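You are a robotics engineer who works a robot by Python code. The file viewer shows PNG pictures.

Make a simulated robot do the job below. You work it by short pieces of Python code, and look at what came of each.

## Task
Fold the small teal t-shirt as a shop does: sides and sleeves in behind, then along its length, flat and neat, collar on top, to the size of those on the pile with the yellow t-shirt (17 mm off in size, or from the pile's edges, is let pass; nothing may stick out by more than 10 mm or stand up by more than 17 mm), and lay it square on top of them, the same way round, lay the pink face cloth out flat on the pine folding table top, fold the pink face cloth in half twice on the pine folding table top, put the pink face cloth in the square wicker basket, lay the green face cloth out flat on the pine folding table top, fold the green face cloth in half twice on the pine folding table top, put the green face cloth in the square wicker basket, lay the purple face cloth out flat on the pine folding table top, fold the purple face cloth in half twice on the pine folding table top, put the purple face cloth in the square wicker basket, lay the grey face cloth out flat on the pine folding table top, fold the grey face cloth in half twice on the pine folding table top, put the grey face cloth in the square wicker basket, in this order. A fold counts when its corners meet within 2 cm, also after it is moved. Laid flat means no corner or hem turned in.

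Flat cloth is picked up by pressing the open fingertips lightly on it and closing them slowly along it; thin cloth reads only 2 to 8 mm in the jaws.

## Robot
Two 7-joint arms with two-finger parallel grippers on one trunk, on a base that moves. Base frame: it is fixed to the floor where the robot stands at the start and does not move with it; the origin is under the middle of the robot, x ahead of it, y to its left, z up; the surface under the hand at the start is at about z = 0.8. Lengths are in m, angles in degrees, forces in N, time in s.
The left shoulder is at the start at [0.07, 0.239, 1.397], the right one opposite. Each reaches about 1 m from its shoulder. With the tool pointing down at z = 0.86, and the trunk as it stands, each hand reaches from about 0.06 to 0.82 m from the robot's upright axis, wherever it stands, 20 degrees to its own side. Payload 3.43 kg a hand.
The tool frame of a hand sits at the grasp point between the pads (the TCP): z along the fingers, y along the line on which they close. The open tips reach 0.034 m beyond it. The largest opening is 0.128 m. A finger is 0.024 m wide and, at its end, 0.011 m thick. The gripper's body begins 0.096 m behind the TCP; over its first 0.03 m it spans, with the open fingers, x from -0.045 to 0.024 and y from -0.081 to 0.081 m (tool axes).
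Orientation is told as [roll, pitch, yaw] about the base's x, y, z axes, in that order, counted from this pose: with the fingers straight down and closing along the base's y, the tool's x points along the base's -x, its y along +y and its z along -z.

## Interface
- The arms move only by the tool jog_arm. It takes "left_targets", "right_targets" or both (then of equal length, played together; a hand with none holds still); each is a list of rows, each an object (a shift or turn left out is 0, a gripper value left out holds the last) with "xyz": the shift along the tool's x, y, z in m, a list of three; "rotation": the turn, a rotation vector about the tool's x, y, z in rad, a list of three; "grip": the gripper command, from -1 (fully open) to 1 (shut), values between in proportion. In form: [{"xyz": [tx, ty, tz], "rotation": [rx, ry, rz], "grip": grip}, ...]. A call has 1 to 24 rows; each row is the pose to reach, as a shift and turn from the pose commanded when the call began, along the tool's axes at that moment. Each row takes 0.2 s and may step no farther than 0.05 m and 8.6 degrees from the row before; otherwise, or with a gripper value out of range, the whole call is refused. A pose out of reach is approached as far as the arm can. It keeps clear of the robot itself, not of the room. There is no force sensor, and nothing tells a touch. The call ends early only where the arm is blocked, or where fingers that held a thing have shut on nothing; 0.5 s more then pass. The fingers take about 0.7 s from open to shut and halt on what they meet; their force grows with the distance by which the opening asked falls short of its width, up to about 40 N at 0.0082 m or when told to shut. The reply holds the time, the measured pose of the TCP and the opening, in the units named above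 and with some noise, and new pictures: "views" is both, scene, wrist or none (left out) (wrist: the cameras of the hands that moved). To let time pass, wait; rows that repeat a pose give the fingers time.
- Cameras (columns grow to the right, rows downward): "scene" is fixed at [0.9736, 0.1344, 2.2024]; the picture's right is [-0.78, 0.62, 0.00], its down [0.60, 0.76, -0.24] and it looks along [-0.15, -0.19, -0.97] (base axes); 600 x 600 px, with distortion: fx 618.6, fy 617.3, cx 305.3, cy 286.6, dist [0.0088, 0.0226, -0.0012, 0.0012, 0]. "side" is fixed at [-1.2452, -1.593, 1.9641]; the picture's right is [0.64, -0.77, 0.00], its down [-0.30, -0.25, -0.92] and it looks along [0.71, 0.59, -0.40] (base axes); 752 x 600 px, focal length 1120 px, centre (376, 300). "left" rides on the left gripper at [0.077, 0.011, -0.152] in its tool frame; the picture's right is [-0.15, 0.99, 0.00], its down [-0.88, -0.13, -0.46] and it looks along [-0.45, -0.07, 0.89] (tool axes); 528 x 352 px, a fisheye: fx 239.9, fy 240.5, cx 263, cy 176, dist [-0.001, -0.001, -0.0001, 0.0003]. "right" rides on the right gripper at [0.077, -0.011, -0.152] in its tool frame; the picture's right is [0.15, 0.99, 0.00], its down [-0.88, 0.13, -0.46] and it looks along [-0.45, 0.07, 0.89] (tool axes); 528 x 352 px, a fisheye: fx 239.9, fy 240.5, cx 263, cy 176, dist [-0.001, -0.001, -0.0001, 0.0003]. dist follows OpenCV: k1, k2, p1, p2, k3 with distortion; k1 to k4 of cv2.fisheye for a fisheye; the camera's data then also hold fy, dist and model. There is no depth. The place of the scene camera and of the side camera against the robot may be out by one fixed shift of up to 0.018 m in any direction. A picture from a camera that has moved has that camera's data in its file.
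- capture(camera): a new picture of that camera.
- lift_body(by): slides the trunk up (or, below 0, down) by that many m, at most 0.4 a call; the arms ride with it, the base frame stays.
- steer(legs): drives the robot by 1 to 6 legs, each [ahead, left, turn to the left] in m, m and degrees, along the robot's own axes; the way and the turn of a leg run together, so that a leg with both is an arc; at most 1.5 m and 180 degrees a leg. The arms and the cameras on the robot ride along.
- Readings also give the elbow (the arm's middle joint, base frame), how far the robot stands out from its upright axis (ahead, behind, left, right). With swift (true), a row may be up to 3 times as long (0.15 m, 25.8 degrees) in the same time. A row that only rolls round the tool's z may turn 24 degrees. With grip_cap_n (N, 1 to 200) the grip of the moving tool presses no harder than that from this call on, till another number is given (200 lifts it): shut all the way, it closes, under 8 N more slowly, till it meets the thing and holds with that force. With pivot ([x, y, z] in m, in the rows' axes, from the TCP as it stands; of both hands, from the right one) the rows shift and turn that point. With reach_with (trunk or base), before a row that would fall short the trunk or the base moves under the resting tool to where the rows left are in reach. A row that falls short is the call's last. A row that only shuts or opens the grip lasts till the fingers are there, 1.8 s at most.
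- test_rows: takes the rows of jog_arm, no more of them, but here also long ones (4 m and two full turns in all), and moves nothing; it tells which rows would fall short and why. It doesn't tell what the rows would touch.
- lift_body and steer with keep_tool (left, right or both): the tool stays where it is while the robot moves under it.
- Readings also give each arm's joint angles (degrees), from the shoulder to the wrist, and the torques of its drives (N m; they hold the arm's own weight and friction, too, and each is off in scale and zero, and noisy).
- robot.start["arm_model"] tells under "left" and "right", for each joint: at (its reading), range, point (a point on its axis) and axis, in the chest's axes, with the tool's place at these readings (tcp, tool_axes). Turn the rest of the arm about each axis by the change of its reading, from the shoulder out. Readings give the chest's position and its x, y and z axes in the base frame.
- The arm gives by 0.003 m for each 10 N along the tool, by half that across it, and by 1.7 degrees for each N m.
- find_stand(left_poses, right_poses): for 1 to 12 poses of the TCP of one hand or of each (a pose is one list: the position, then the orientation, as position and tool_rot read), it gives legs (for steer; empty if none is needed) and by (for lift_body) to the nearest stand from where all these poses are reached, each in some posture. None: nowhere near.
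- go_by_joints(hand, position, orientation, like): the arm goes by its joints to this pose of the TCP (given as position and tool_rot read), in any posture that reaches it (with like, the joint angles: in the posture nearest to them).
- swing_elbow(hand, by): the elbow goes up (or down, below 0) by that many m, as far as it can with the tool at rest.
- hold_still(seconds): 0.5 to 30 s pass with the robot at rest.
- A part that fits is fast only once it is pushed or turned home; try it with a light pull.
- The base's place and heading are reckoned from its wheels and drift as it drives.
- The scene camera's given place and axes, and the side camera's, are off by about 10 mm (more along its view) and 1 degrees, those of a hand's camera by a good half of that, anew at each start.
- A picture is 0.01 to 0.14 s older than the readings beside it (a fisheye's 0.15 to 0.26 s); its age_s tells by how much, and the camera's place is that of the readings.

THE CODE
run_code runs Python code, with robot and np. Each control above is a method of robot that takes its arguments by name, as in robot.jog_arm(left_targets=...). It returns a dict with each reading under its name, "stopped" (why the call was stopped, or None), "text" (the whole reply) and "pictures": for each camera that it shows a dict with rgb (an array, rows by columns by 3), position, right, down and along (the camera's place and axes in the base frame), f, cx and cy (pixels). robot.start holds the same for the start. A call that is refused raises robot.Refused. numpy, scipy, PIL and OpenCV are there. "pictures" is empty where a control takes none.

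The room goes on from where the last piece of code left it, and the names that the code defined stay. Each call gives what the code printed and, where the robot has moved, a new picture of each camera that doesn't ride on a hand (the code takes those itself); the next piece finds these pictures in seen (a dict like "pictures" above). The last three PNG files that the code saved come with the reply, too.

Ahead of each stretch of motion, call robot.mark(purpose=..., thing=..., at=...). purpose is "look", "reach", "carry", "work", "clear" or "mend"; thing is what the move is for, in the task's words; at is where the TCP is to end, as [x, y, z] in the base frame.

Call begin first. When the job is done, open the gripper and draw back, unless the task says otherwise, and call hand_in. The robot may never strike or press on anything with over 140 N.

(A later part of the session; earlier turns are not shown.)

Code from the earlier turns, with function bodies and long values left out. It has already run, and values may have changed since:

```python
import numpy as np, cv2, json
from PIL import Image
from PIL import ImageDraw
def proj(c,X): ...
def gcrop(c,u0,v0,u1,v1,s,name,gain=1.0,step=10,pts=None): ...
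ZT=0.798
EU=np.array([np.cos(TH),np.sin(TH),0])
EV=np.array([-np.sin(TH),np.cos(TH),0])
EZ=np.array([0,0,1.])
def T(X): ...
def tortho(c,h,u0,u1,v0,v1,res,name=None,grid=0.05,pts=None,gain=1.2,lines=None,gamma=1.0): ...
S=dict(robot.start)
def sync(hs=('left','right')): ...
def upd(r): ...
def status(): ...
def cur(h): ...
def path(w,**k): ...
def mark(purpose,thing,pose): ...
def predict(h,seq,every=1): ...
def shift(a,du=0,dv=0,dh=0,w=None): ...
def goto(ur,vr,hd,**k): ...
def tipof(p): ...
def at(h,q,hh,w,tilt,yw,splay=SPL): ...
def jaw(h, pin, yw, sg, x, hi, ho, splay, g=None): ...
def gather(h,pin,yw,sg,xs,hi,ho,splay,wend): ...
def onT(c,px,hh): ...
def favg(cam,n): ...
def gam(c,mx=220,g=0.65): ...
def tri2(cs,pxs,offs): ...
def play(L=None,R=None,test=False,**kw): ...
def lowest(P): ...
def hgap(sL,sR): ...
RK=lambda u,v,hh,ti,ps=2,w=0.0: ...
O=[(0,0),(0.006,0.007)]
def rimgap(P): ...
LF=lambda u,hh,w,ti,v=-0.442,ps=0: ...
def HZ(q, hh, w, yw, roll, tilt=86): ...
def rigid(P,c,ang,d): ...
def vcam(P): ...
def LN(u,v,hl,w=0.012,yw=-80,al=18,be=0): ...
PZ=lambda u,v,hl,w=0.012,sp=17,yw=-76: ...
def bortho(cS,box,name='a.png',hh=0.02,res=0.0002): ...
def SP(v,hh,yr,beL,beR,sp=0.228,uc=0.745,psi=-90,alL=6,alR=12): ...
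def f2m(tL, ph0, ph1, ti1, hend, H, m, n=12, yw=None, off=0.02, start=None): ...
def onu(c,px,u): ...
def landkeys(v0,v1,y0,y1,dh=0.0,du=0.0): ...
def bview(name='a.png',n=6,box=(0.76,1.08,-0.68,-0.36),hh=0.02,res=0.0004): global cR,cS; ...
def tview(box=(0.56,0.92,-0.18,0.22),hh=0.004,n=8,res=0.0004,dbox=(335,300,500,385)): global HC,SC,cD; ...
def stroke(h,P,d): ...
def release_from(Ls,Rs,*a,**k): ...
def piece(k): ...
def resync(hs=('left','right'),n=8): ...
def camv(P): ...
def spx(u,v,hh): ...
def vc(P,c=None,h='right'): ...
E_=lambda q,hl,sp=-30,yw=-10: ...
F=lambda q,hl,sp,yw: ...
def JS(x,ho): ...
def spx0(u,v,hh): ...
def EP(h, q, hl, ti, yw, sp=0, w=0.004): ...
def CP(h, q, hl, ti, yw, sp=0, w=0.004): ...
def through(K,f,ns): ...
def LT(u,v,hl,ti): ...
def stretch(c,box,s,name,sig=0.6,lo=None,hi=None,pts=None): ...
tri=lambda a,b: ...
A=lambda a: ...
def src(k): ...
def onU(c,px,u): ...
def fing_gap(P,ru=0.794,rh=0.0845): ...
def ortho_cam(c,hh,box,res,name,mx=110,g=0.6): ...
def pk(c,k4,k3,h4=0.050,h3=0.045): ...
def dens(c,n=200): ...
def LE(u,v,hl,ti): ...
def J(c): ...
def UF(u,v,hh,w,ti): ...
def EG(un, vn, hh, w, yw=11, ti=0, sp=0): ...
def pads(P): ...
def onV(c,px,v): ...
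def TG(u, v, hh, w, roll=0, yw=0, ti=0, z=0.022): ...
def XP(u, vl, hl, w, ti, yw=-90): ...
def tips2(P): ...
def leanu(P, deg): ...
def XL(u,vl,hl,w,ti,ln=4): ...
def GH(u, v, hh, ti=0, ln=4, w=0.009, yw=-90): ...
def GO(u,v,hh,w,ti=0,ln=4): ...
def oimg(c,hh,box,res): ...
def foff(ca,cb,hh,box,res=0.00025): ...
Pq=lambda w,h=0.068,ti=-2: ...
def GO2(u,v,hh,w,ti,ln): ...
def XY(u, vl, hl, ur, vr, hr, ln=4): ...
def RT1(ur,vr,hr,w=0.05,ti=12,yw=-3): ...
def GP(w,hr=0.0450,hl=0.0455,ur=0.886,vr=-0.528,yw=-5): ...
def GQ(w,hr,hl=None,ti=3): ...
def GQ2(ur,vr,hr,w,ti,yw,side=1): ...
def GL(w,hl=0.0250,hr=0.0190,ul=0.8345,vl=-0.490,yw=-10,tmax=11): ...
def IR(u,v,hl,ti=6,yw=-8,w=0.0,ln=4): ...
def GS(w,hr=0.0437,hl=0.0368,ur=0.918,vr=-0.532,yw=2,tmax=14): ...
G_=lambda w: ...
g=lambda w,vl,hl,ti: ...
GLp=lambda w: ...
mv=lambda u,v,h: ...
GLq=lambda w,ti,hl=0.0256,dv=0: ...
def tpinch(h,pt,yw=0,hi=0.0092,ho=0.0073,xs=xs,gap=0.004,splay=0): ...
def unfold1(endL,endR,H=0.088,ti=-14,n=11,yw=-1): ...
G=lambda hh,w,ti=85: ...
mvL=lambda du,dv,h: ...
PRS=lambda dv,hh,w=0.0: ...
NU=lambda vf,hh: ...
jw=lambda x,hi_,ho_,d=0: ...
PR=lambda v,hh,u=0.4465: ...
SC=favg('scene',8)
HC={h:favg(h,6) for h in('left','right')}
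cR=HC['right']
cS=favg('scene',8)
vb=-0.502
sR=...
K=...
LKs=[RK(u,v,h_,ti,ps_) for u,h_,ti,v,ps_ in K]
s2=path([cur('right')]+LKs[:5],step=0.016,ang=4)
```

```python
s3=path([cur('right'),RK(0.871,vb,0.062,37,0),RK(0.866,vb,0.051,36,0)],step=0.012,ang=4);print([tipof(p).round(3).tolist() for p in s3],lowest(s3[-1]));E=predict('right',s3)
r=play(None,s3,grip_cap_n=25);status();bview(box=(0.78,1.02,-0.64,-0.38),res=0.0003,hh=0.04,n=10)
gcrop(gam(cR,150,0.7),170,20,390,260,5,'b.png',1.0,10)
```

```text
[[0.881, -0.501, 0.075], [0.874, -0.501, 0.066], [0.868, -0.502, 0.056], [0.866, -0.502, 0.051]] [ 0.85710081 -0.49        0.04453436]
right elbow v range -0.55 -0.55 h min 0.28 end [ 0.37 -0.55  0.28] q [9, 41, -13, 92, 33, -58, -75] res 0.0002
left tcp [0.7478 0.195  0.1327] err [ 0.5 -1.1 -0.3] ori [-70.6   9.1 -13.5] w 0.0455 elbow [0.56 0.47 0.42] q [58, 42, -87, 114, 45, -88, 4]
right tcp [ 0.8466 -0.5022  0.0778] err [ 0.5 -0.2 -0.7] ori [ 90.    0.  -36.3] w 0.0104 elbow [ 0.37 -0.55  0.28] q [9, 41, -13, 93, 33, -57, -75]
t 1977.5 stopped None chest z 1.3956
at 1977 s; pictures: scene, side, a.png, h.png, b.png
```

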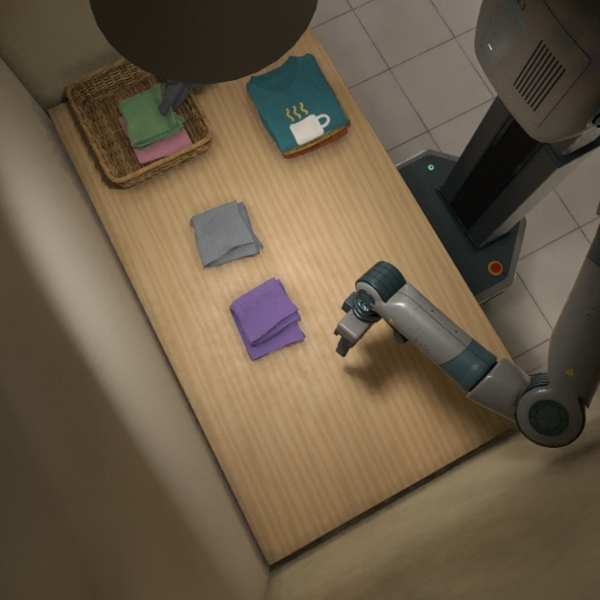

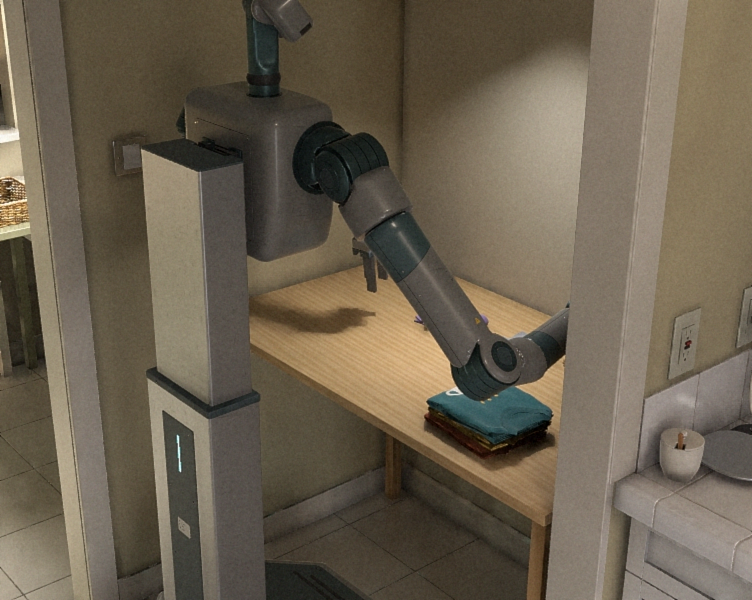

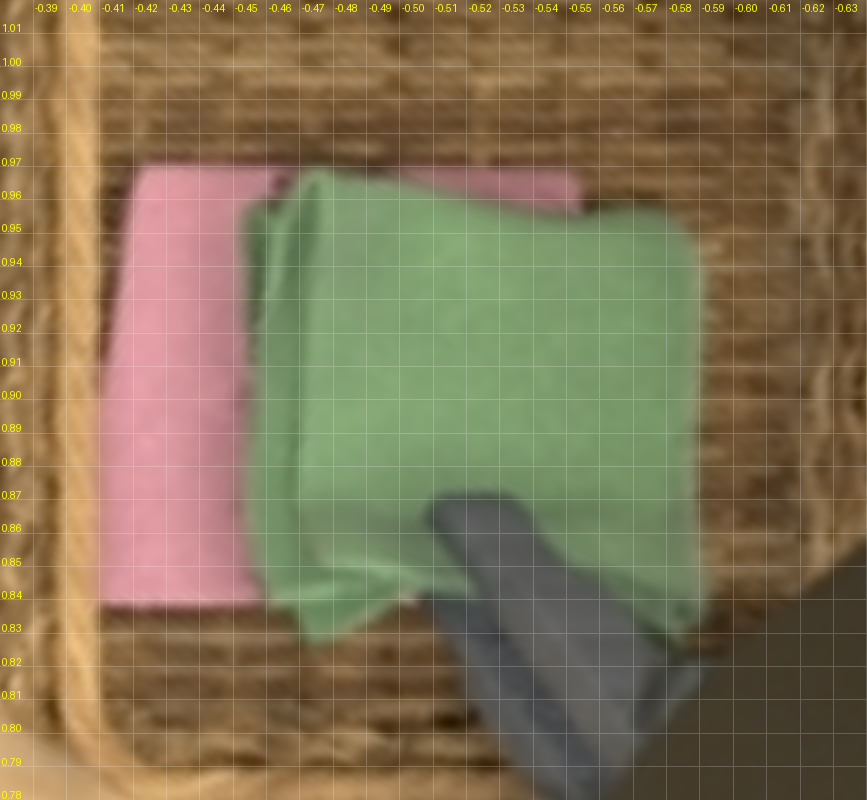

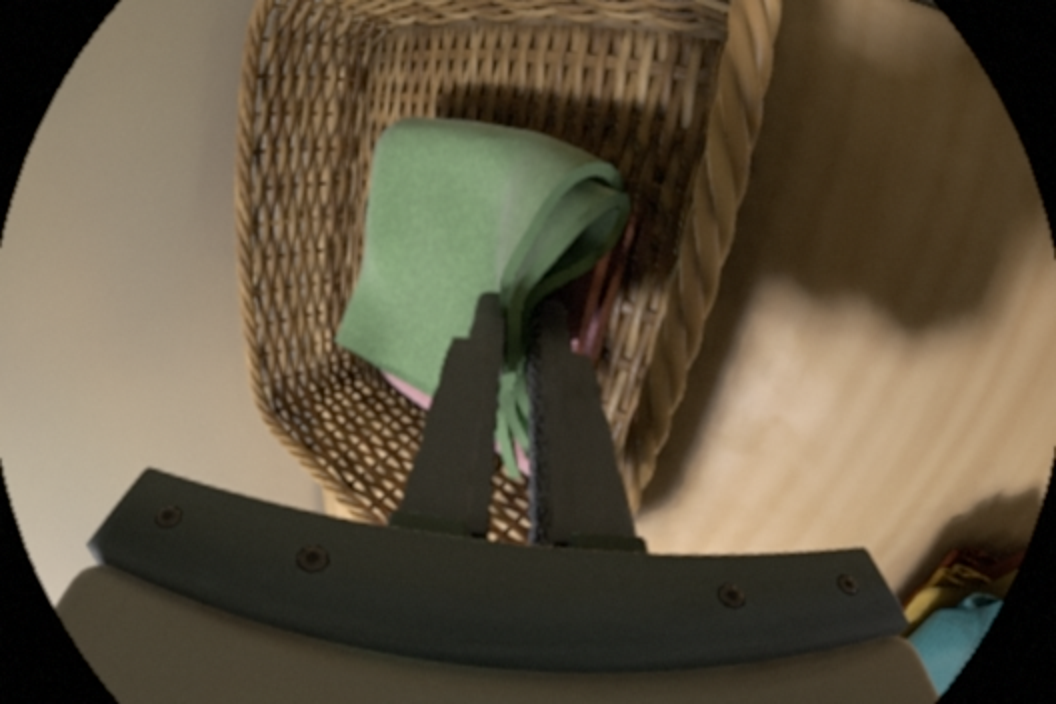

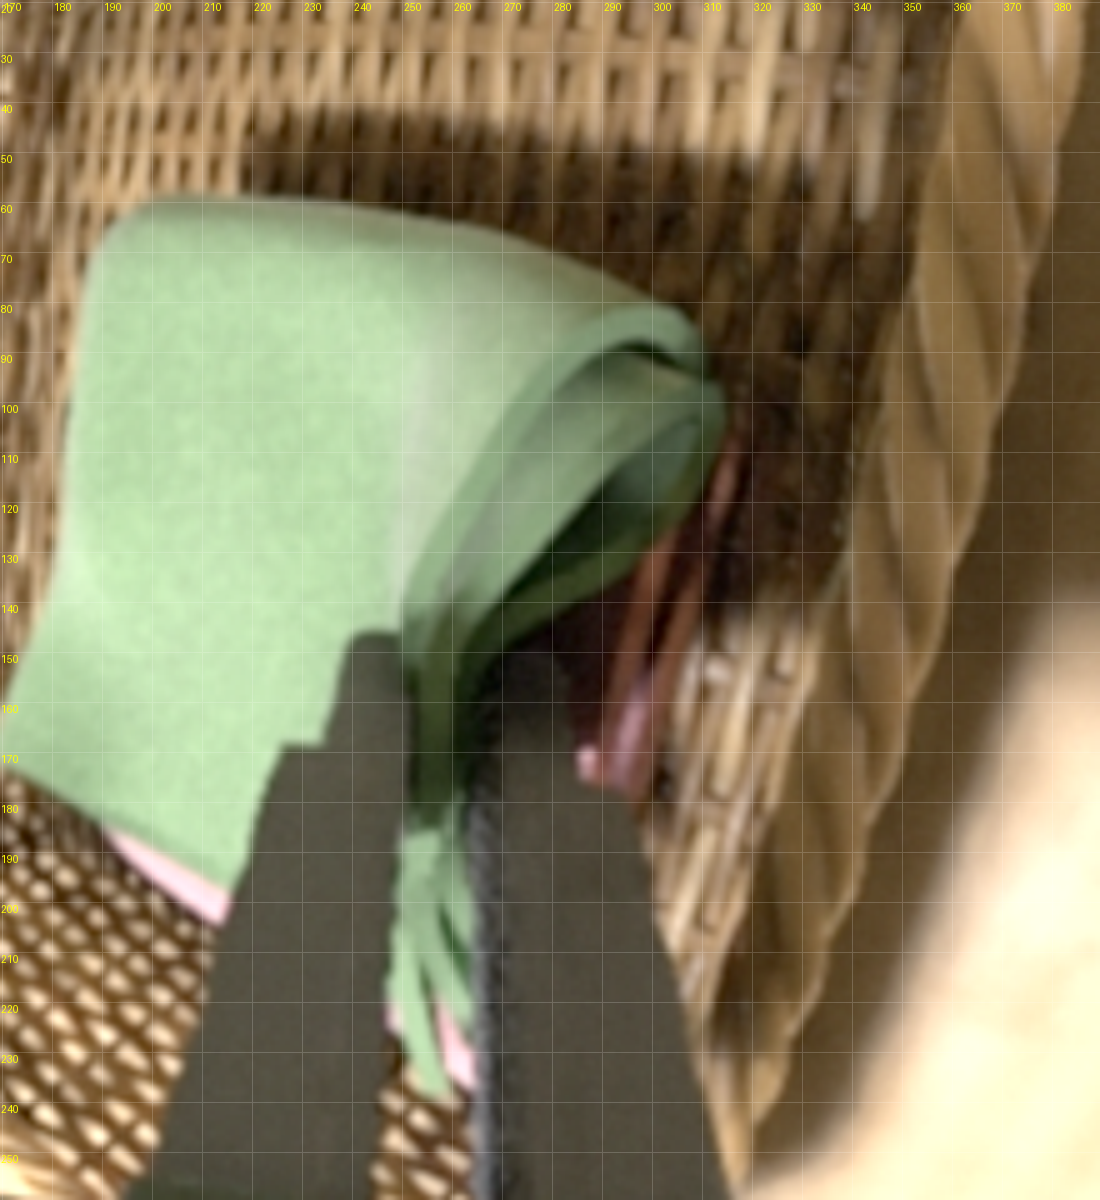

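```python
RELg3=[(0.8615,.0465,.017,35),(.857,.0435,.026,32),(.850,.0415,.035,27),(.841,.0405,.044,21),(.832,.0405,.052,13),(.825,.0425,.058,7),(.821,.047,.062,3)]
sR=[LF(u,h_,w,ti,vb) for u,h_,w,ti in RELg3]+[LF(0.821,0.062,0.062,3,vb),LF(0.822,0.085,0.06,5,vb)]
print([rimgap(p) for p in sR],[lowest(p).round(3).tolist() for p in sR[:5]]);E=predict('right',sR)
mark('clear','green face cloth',sR[-1]);r=play(None,sR,grip_cap_n=25);r=robot.hold_still(seconds=0.5);upd(r);status()
bview(box=(0.78,1.02,-0.64,-0.38),res=0.0003,hh=0.04,n=12);cR=favg('right',10)
gcrop(gam(cR,150,0.7),150,50,370,260,5,'b.png',1.0,10)
```

```text
[(0.027, 0.09), (0.026, 0.091), (0.024, 0.093), (0.022, 0.096), (0.023, 0.102), (0.02, 0.102), (0.019, 0.102), (0.02, 0.102), (0.022, 0.102)] [[0.852, -0.49, 0.04], [0.848, -0.49, 0.038], [0.84, -0.49, 0.037], [0.831, -0.49, 0.037], [0.821, -0.49, 0.038]]
right elbow v range -0.55 -0.53 h min 0.28 end [ 0.49 -0.54  0.33] q [33, 40, -24, 79, 45, -93, -79] res 0.0
left tcp [0.7476 0.1949 0.1328] err [ 0.3 -1.2 -0.2] ori [-70.6   9.1 -13.5] w 0.0455 elbow [0.56 0.47 0.42] q [58, 42, -87, 114, 45, -88, 4]
right tcp [ 0.8496 -0.502   0.1209] err [ 0.6  0.  -0.6] ori [89.9  0.2 -4.8] w 0.0615 elbow [ 0.49 -0.55  0.33] q [32, 41, -24, 80, 46, -94, -79]
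t 1980.3 stopped None chest z 1.3956
at 1980 s; pictures: scene, side, a.png, h.png, b.png
```

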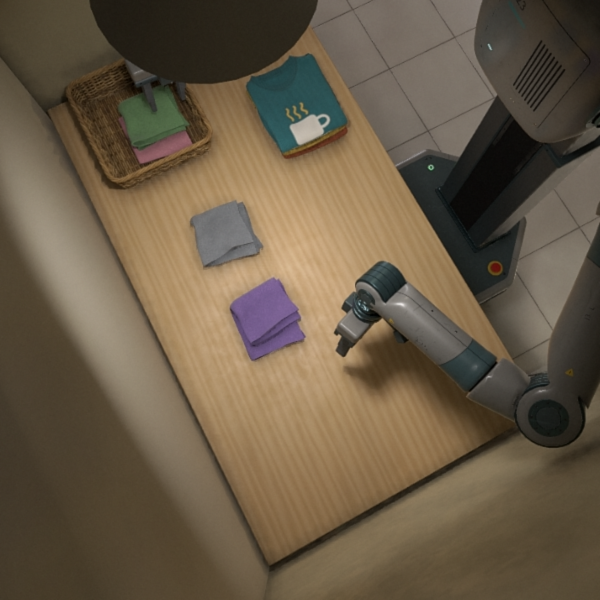

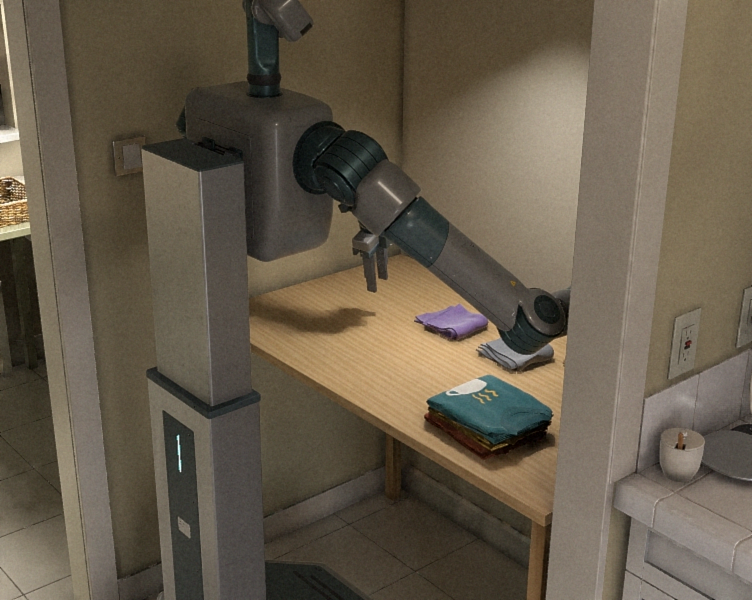

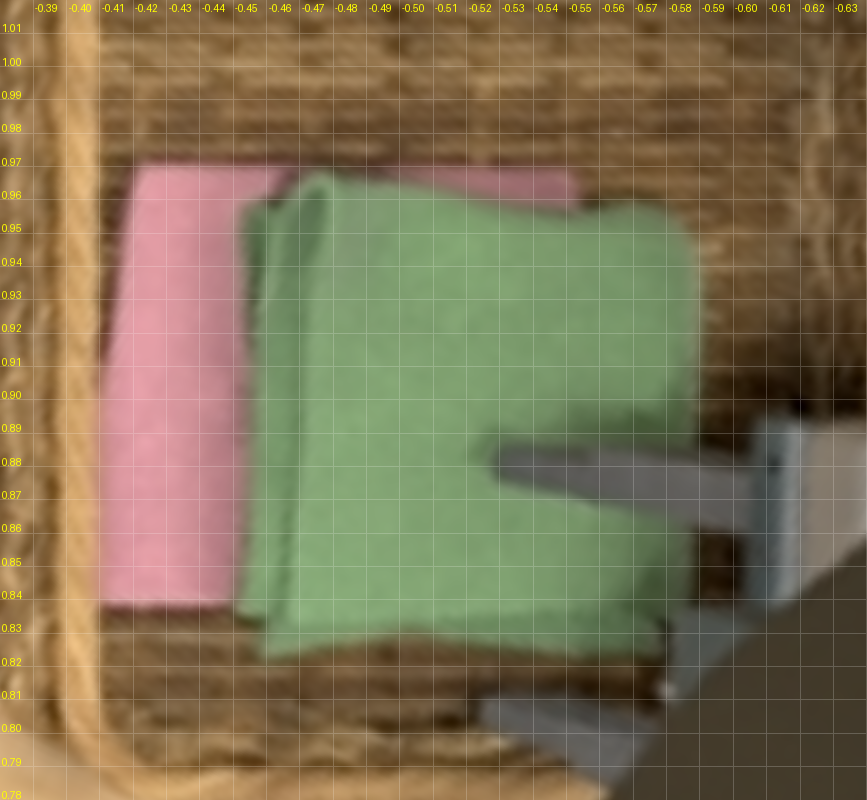

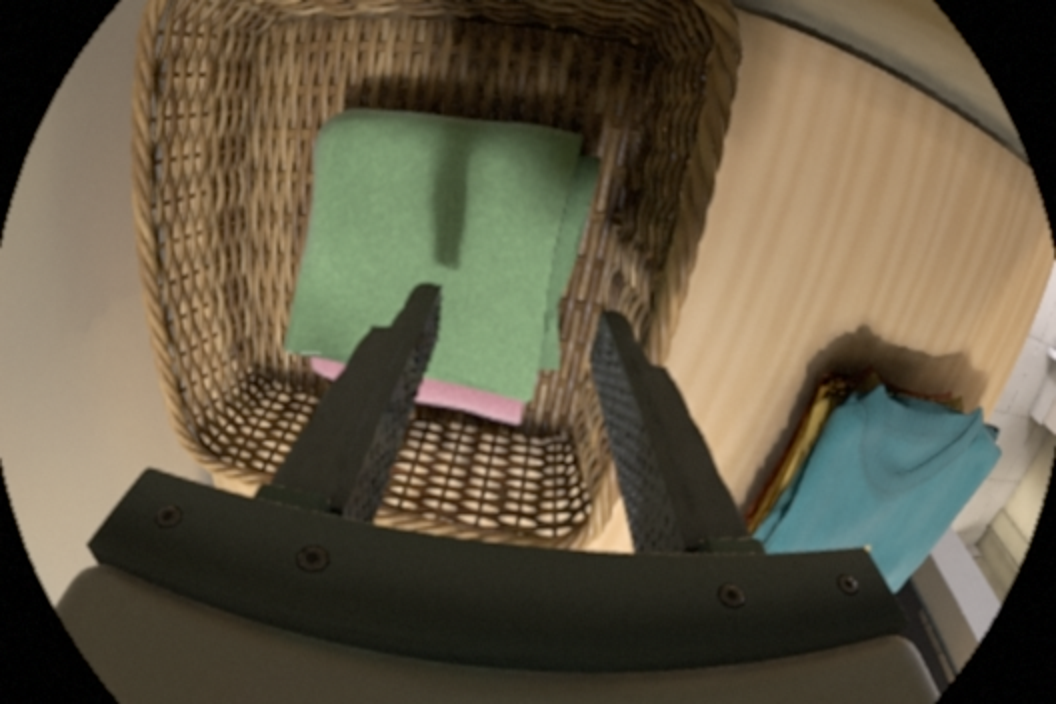

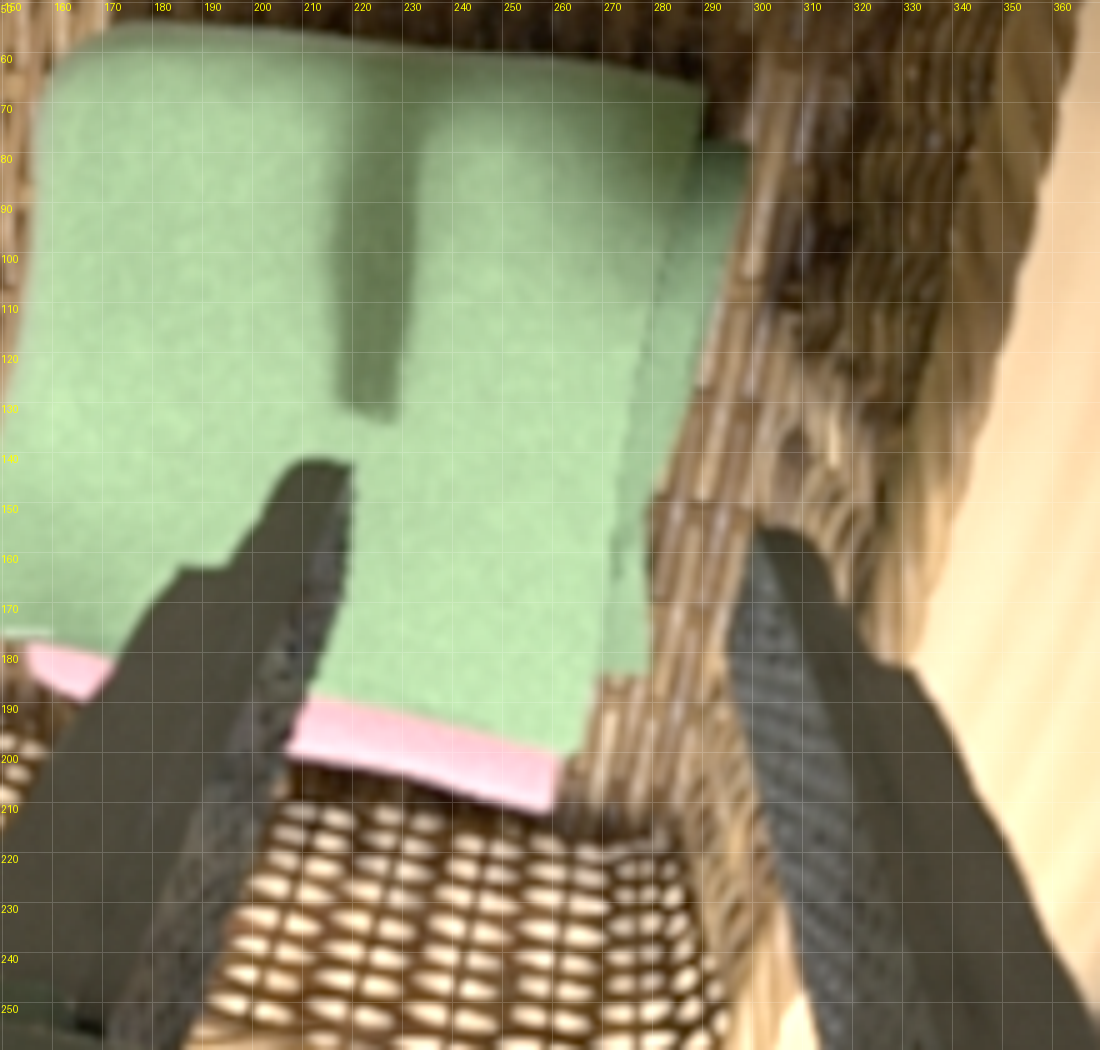

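View a.png

```text
The path a.png is not an absolute path, it should start with `/`. Maybe you meant /a.png?
```

```python
import os,traceback,io,contextlib
class Halt(Exception): pass
def ok9(sL=None,sR=None,gap=0.02,test=True):
    with contextlib.redirect_stdout(io.StringIO()):
        if sL:
            E=predict('left',sL)
            if E[:,1].max()>0.484: return 'left elbow %.3f'%E[:,1].max()
        if sR:
            E=predict('right',sR);over=(E[:,0]>0.42)&(E[:,1]<-0.2)
            if E[:,1].min()<-0.592 or (over.any() and E[over,2].min()<0.185): return 'right elbow %s'%E.min(0).round(3)
        g=hgap(sL or [cur('left')],sR or [cur('right')]).min()
        if g<gap: return 'hand gap %.3f'%g
        if test:
            r=play(sL,sR,test=True)
            if 'every row' not in r['text']: return 'reach '+r['text'][:250]
    return ''
def run9(sL=None,sR=None,gap=0.02,n=20,test=True):
    why=ok9(sL,sR,gap,test)
    if why: raise Halt(why)
    r=play(sL,sR,grip_cap_n=n)
    if r['bad']: raise Halt('stopped')
    return r
def first9(cands,gap=0.02):
    for i,(a,b) in enumerate(cands):
        why=ok9(a,b,gap)
        if not why: return i
        print('candidate',i,why)
    raise Halt('no candidate')
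def vortho(c,u0,v0,v1,h0,h1,res,name,grid=0.01):
    hs=np.arange(h1,h0,-res);vs=np.arange(v1,v0,-res);V,H=np.meshgrid(vs,hs)
    X=u0*EU+V.reshape(-1,1)*EV+(ZT+H.reshape(-1,1))*EZ
    p=proj(c,X).astype(np.float32)
    im=cv2.remap(c['rgb'],p[:,0].reshape(V.shape),p[:,1].reshape(V.shape),cv2.INTER_CUBIC)
    I=Image.fromarray(im).convert('RGBA');ov=Image.new('RGBA',I.size,(0,0,0,0));D=ImageDraw.Draw(ov)
    for x in np.arange(np.ceil(h0/grid)*grid,h1,grid):
        r=(h1-x)/res;D.line([(0,r),(I.size[0],r)],fill=(255,255,255,50));D.text((2,r-11),'%.2f'%x,fill=(255,255,0,255))
    for y in np.arange(np.ceil(v0/grid)*grid,v1,grid):
        r=(v1-y)/res;D.line([(r,0),(r,I.size[1])],fill=(255,255,255,50));D.text((r+2,2),'%.2f'%y,fill=(255,255,0,255))
    Image.alpha_composite(I,ov).convert('RGB').save(name)
def look9(u0=0.44,ml=135,mr=160):
    global HC,SC
    HC={h:favg(h,14) for h in('left','right')};SC=favg('scene',12)
    tortho(gam(SC,215,0.8),0.016,0.40,0.62,-0.11,0.13,0.0003,'a.png',grid=0.01,gain=1.0)
    tortho(gam(HC['left'],ml,0.7),0.014,0.405,0.59,-0.09,0.12,0.0002,'e.png',grid=0.01,gain=1.0)
    vortho(gam(HC['right'],mr,0.7),u0,-0.09,0.12,-0.015,0.06,0.00015,'f.png')
    print('cams',T(HC['left']['position']).round(3),T(HC['right']['position']).round(3))
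def fetch9(pc,yw0,w,rot,dest,thing,outR):
    # press the folded cloth at pc, slide it to the front edge; the right hand leaves the basket and goes before the edge
    cands=[];Ps=[]
    for yw,sp in((yw0,3),(yw0,9),(45,3),(5,0)):
        P=at('left',pc,0.016,w,0,yw,sp);t0=tipof(cur('left'))
        mid=at('left',(t0[:2]+pc)/2+np.array([0,0.01]),0.11,0.035,8,(20+yw)/2,0)
        a=path([cur('left'),mid,shift(P,dh=0.06),shift(P,dh=0.018)],step=0.03)+[shift(P,dh=0.008),shift(P,dh=0.002),P]
        cands.append((a,outR));Ps.append(P)
    i=first9(cands);P=Ps[i];mark('reach',thing,P);run9(*cands[i],test=False)
    d=np.array([dest[0]+0.156,dest[1]+0.002])-pc;n=int(np.ceil(np.linalg.norm(d)/0.021))+1
    ts=(1-np.cos(np.linspace(0,np.pi,n+1)[1:]))/4+np.linspace(0,1,n+1)[1:]/2
    mark('carry',thing,at('left',dest,0.016,w,0,84,3));run9([rigid(P,pc,rot*t,d*t) for t in ts],None)
    goto(0.056,-0.043,1.15)
    e=np.array(dest)-tipof(cur('left'))[:2];print('rest',e.round(4))
    if np.linalg.norm(e)>0.03: raise Halt('base off')
    P=cur('left');a=[shift(P,*(e*t)) for t in(0.5,1.0)] if np.linalg.norm(e)>0.004 else []
    P=a[-1] if a else P
    a+=[shift(P,dh=0.005),shift(P,dh=0.016)]+path([shift(P,dh=0.016),shift(P,dh=0.036),at('left',(0.50,0.022),0.05,0.046,0,84,3)],step=0.02)
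    HV=HZ((0.366,0.016),0.0115,0.064,-2,0,79)
    bs=[path([cur('right')]+[RK(u,v+dv,hh,ti,0,0.064) for u,v,hh,ti in((0.56,-0.18,0.145,42),(0.45,-0.165,0.095,57),(0.375,-0.12,0.045,72),(0.362,-0.05,0.02,78))]+[HV],step=0.032,ang=6) for dv in(0,0.02,-0.02)]
    cands=[(a,b) for b in bs];i=first9(cands);mark('reach',thing,HV);run9(*cands[i],test=False)
    r=robot.hold_still(seconds=0.5);upd(r);sync(('left',))
def outR9(h0=0.13):
    t0=tipof(cur('right'))
    return path([cur('right'),shift(cur('right'),0.002,0,max(0.012,h0+0.02-t0[2])),RK(0.855,-0.44,0.195,18,0,0.06),RK(0.84,-0.30,0.20,30,0,0.064),RK(0.814,-0.19,0.19,35,0,0.064)],step=0.035,ang=6)
print(os.getcwd())
try:
    fetch9(np.array([0.882,0.040]),81,0.022,4,(0.512,-0.004),'purple face cloth',outR9())
except Exception: traceback.print_exc(limit=3)
status();look9()
```

```text
/workdir/runs/start0
base [ 0.0528 -0.0437  1.2526] None
rest [-0.0001 -0.0014]
left tcp [0.498  0.0233 0.0841] err [0. 0. 0.] ori [-5.7 -0.2 -3. ] w 0.0461 elbow [0.38 0.35 0.29] q [40, 24, -74, 112, 42, -98, 71]
right tcp [0.3327 0.0175 0.0177] err [ 0.   0.3 -0.3] ori [ 89.8  -1.9 -78.8] w 0.0644 elbow [ 0.03 -0.28  0.18] q [-15, 4, -71, 84, -96, -75, 12]
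t 1997.1 stopped None chest z 1.3958
cams [0.416 0.043 0.226] [ 0.194 -0.055  0.053]
at 1997 s; pictures: scene, side, a.png, e.png, f.png
```

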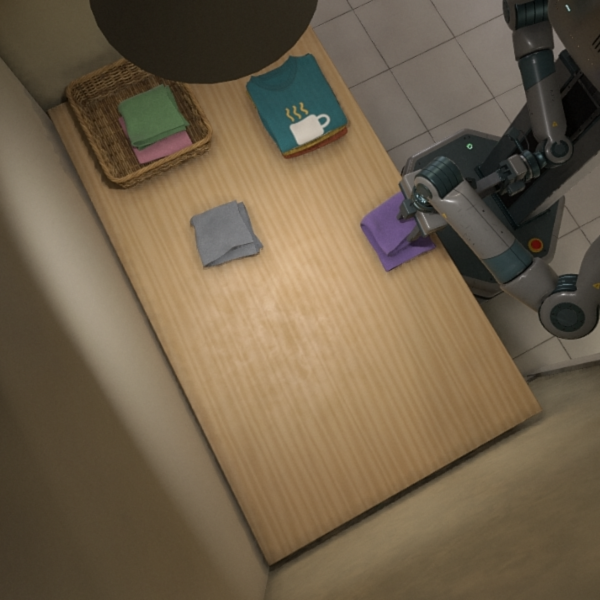

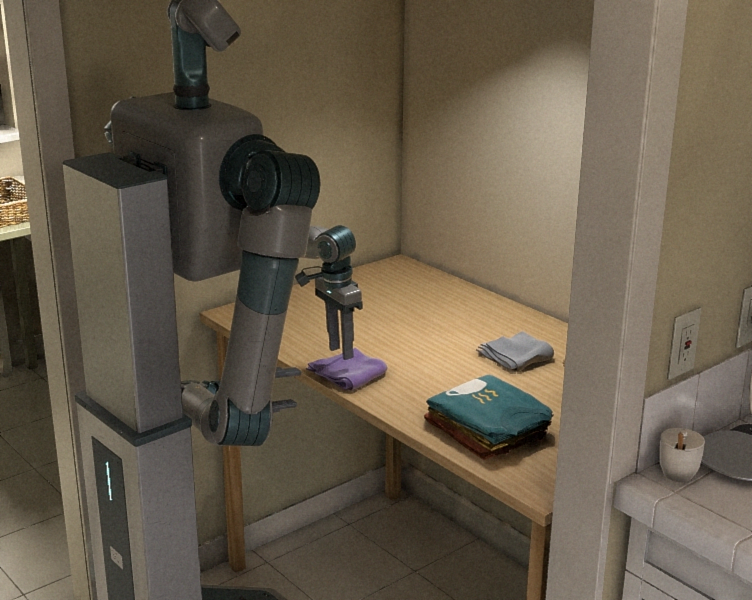

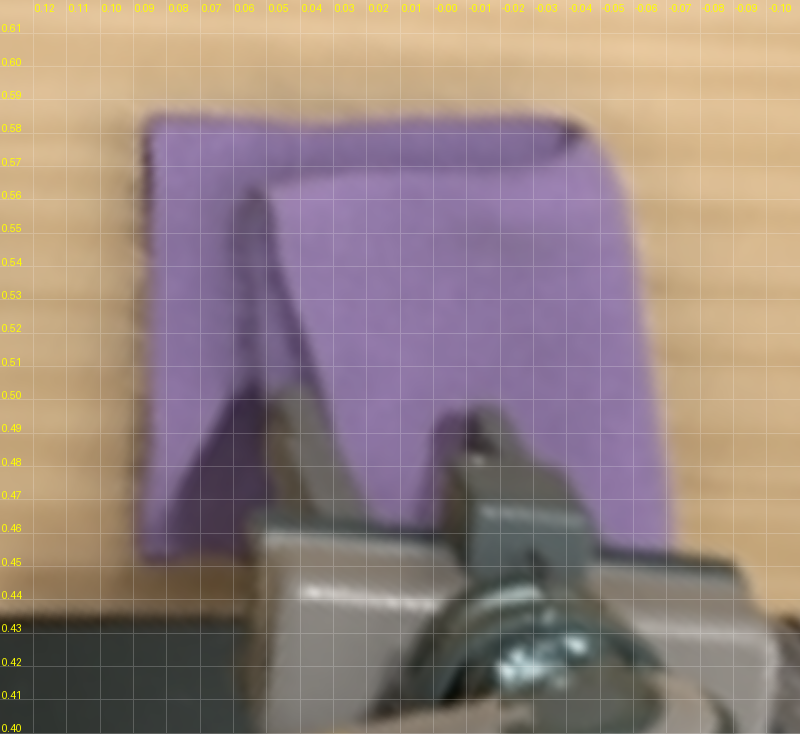

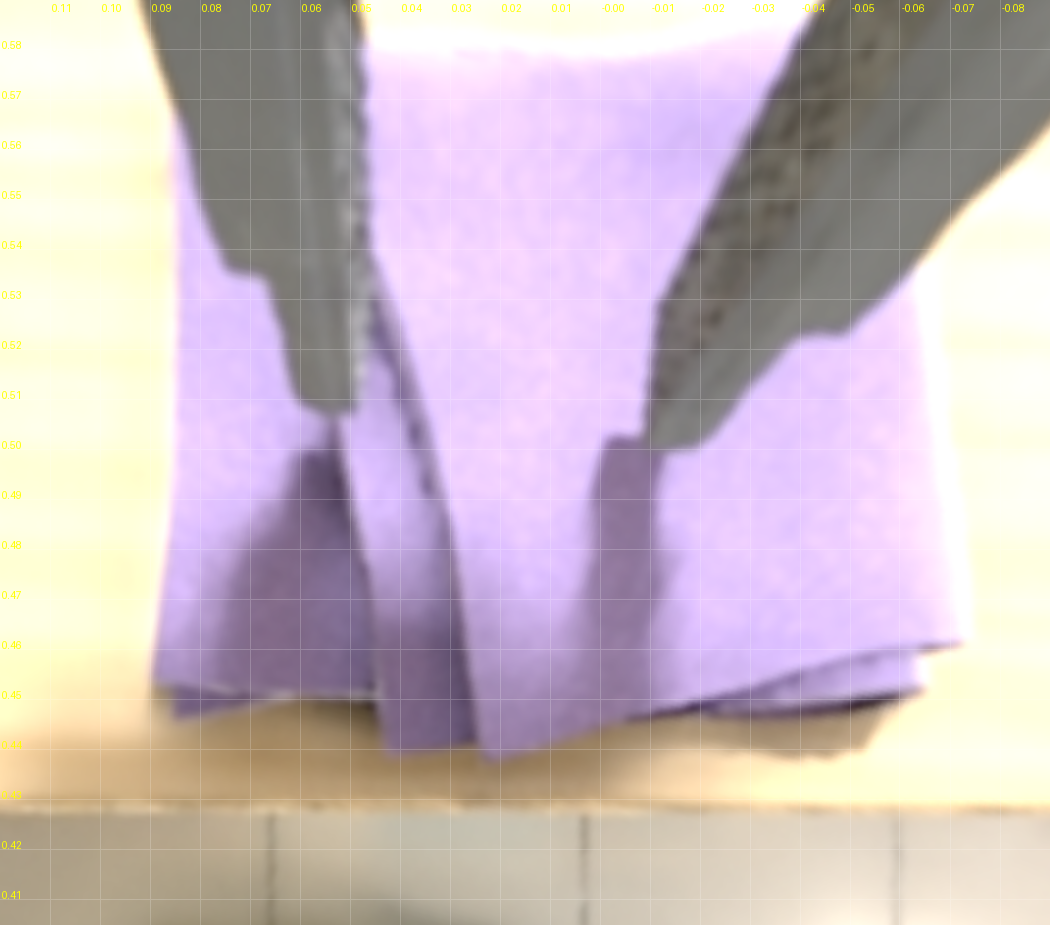

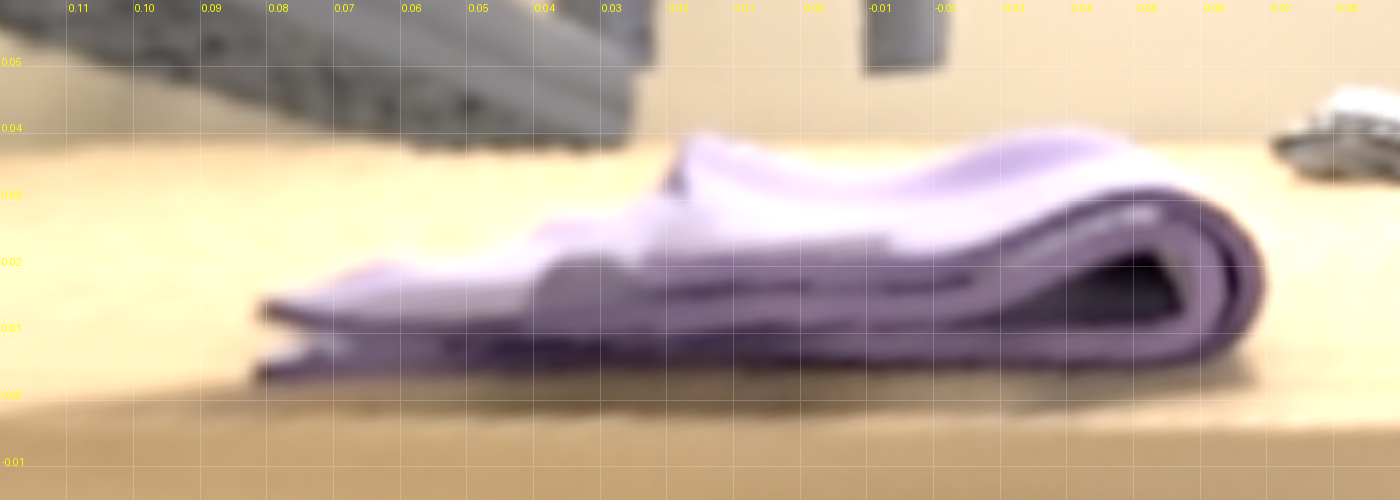

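View /workdir/runs/start0/b.png

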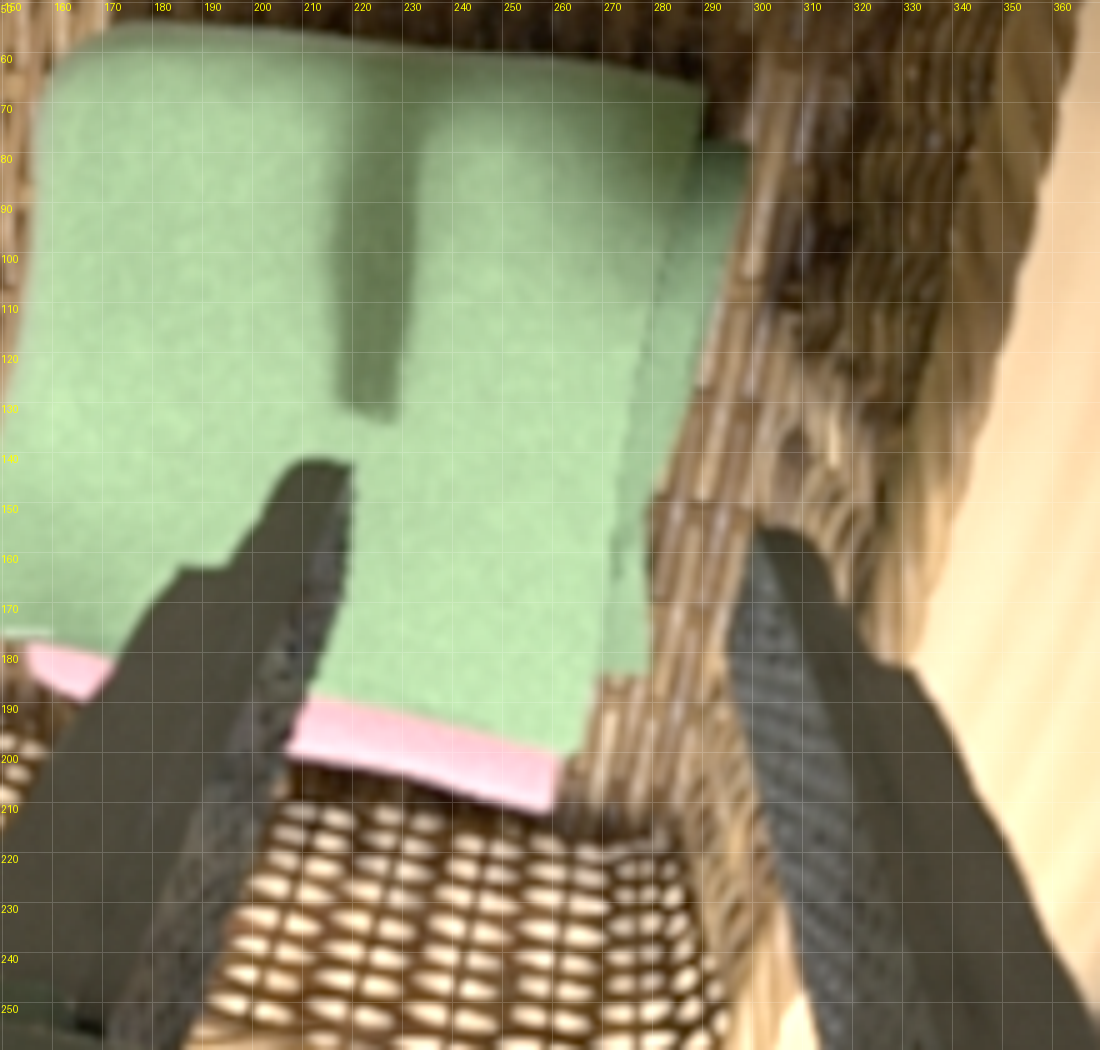

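```python
def snap9(tag,u0=0.44,ml=170,mr=180):
    c={h:favg(h,6) for h in('left','right')}
    tortho(gam(c['left'],ml,0.75),0.014,0.405,0.59,-0.09,0.12,0.00025,tag+'_top.png',grid=0.01,gain=1.0)
    vortho(gam(c['right'],mr,0.7),u0,-0.09,0.12,-0.015,0.075,0.00018,tag+'_side.png');return c
def k1v(c,u0=0.44,kind='purple'):
    hs=np.arange(0.0025,0.0056,0.0005);vs=np.arange(0.125,0.03,-0.0002);V,H=np.meshgrid(vs,hs)
    X=u0*EU+V.reshape(-1,1)*EV+(ZT+H.reshape(-1,1))*EZ;p=proj(c,X).astype(np.float32)
    im=cv2.remap(c['f32'].astype(np.float32),p[:,0].reshape(V.shape),p[:,1].reshape(V.shape),cv2.INTER_LINEAR).mean(0)
    m=im[:,2]/(im[:,1]+1e-3)>(1.0 if kind=='purple' else 0.87)
    m=np.convolve(m,np.ones(10),'valid')>=10
    return float(vs[np.argmax(m)]) if m.any() else None
def pinch9(pin,yw,xs_,hi,ho,wend,thing,n=12):
    st,rows=gather('left',np.array(pin),yw,1,np.array(xs_),hi,np.array(ho),3,wend)
    a=path([cur('left'),shift(st,dh=0.022),shift(st,dh=0.007)],step=0.016)+[shift(st,dh=0.002),st]+rows+[rows[-1]]*2+[shift(rows[-1],dh=0.004)]
    mark('mend',thing,rows[-1]);run9(a,None,n=n);print('pinch w',S['left_width']);return rows[-1],S['left_width']
def open9(P,yw,wend,xmax,hi=0.0192):
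    pn=np.array(tips2((P[0],P[1],wend))[1][:2]);xs_=list(np.arange(0.014,xmax,0.011))+[xmax]
    return [jaw('left',pn,yw,1,x,hi,hi-0.002+0.003*i/(len(xs_)-1),3) for i,x in enumerate(xs_)]
def leave9(P,q=(0.505,0.012)):
    return [shift(P,dh=0.005),shift(P,0,-0.001,0.014)]+path([shift(P,0,-0.001,0.014),shift(P,0.003,-0.006,0.028),at('left',q,0.052,0.046,0,86,3)],step=0.018)
TH='purple face cloth'
try:
    v10=k1v(HC['right']);print('k1 v',v10)
    pin9=np.array([0.4855,0.0128]);xs9=[0.040,0.035,0.030,0.025,0.020,0.015,0.011];ho9=np.array([0.013,0.013,0.013,0.0131,0.0135,0.0145,0.0153])
    P0,w=pinch9(pin9,98,xs9,0.018,ho9,0.005,TH);c_=snap9('p2a')
    if w<0.0038:
        a=[P0]+open9(P0,98,0.005,0.042);a+=[shift(a[-1],dh=0.006),shift(a[-1],dh=0.015)];run9(a,None,n=12);snap9('p2a2')
        P0,w=pinch9(pin9,98,xs9,0.0175,ho9-0.0013,0.005,TH);c_=snap9('p2b')
    if not 0.0038<=w<=0.0074: raise Halt('layers')
    v11=k1v(c_['right']);print('k1 v after pinch',v11)
    sl=lambda v:0.0 if v is None or v10 is None or abs(v-v10)>0.03 else v-v10
    h0=tipof(P0)[2];k3_=np.array([0.439,0.0424]);d9=np.array([0.4535,0.091])-k3_;s0=sl(v11)
    mv=lambda f,hh,dv=0.0:shift(rigid(P0,k3_,-7*f,d9*f),0,dv,hh-h0)
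    a=[mv(f,hh) for f,hh in((0,0.028),(0.0,0.040),(0.04,0.056),(0.12,0.072),(0.26,0.084),(0.44,0.084),(0.62,0.074),(0.77,0.061),(0.88,0.048))]
    mark('mend',TH,mv(1,0.019));run9(a,None,n=12);c_=snap9('p2c');v12=k1v(c_['right']);dv=sl(v12)-s0;print('k1 v',v12,'w',S['left_width'],'dv',dv)
    dv=float(np.clip(dv,-0.004,0.02))
    run9([mv(0.96,0.036,dv*0.7),mv(1,0.026,dv)],None,n=12);c_=snap9('p2d');v13=k1v(c_['right']);dv2=float(np.clip(sl(v13)-s0,dv-0.002,dv+0.006));print('k1 v',v13,'dv',dv2)
    P1=mv(1,0.0188,dv2);a=[mv(1,0.022,dv2),P1]+open9(P1,91,0.005,0.052);run9(a,None,n=12);snap9('p2e')
    a=leave9(cur('left'));mark('clear',TH,a[-1]);run9(a,None);r=robot.hold_still(seconds=0.8);upd(r)
except Exception: traceback.print_exc(limit=3)
status();look9(0.45,180,180)
```

```text
k1 v 0.07919999999999869
pinch w 0.009
Traceback (most recent call last):
  File "code992", line 29, in <module>
    if not 0.0038<=w<=0.0074: raise Halt('layers')
                              ^^^^^^^^^^^^^^^^^^^^
Halt: layers
left tcp [0.4826 0.023  0.0536] err [ 0.3 -0.2 -0.7] ori [  8.6 -13.9  -4.9] w 0.009 elbow [0.32 0.39 0.27] q [30, 30, -68, 114, 40, -82, 77]
right tcp [0.3324 0.0172 0.0173] err [-0.2  0.1 -0.7] ori [ 89.8  -1.9 -78.8] w 0.0644 elbow [ 0.03 -0.28  0.18] q [-15, 4, -71, 84, -96, -75, 12]
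t 2000.9 stopped None chest z 1.3958
cams [0.394 0.059 0.188] [ 0.194 -0.055  0.052]
at 2001 s; pictures: scene, side, a.png, e.png, f.png
```

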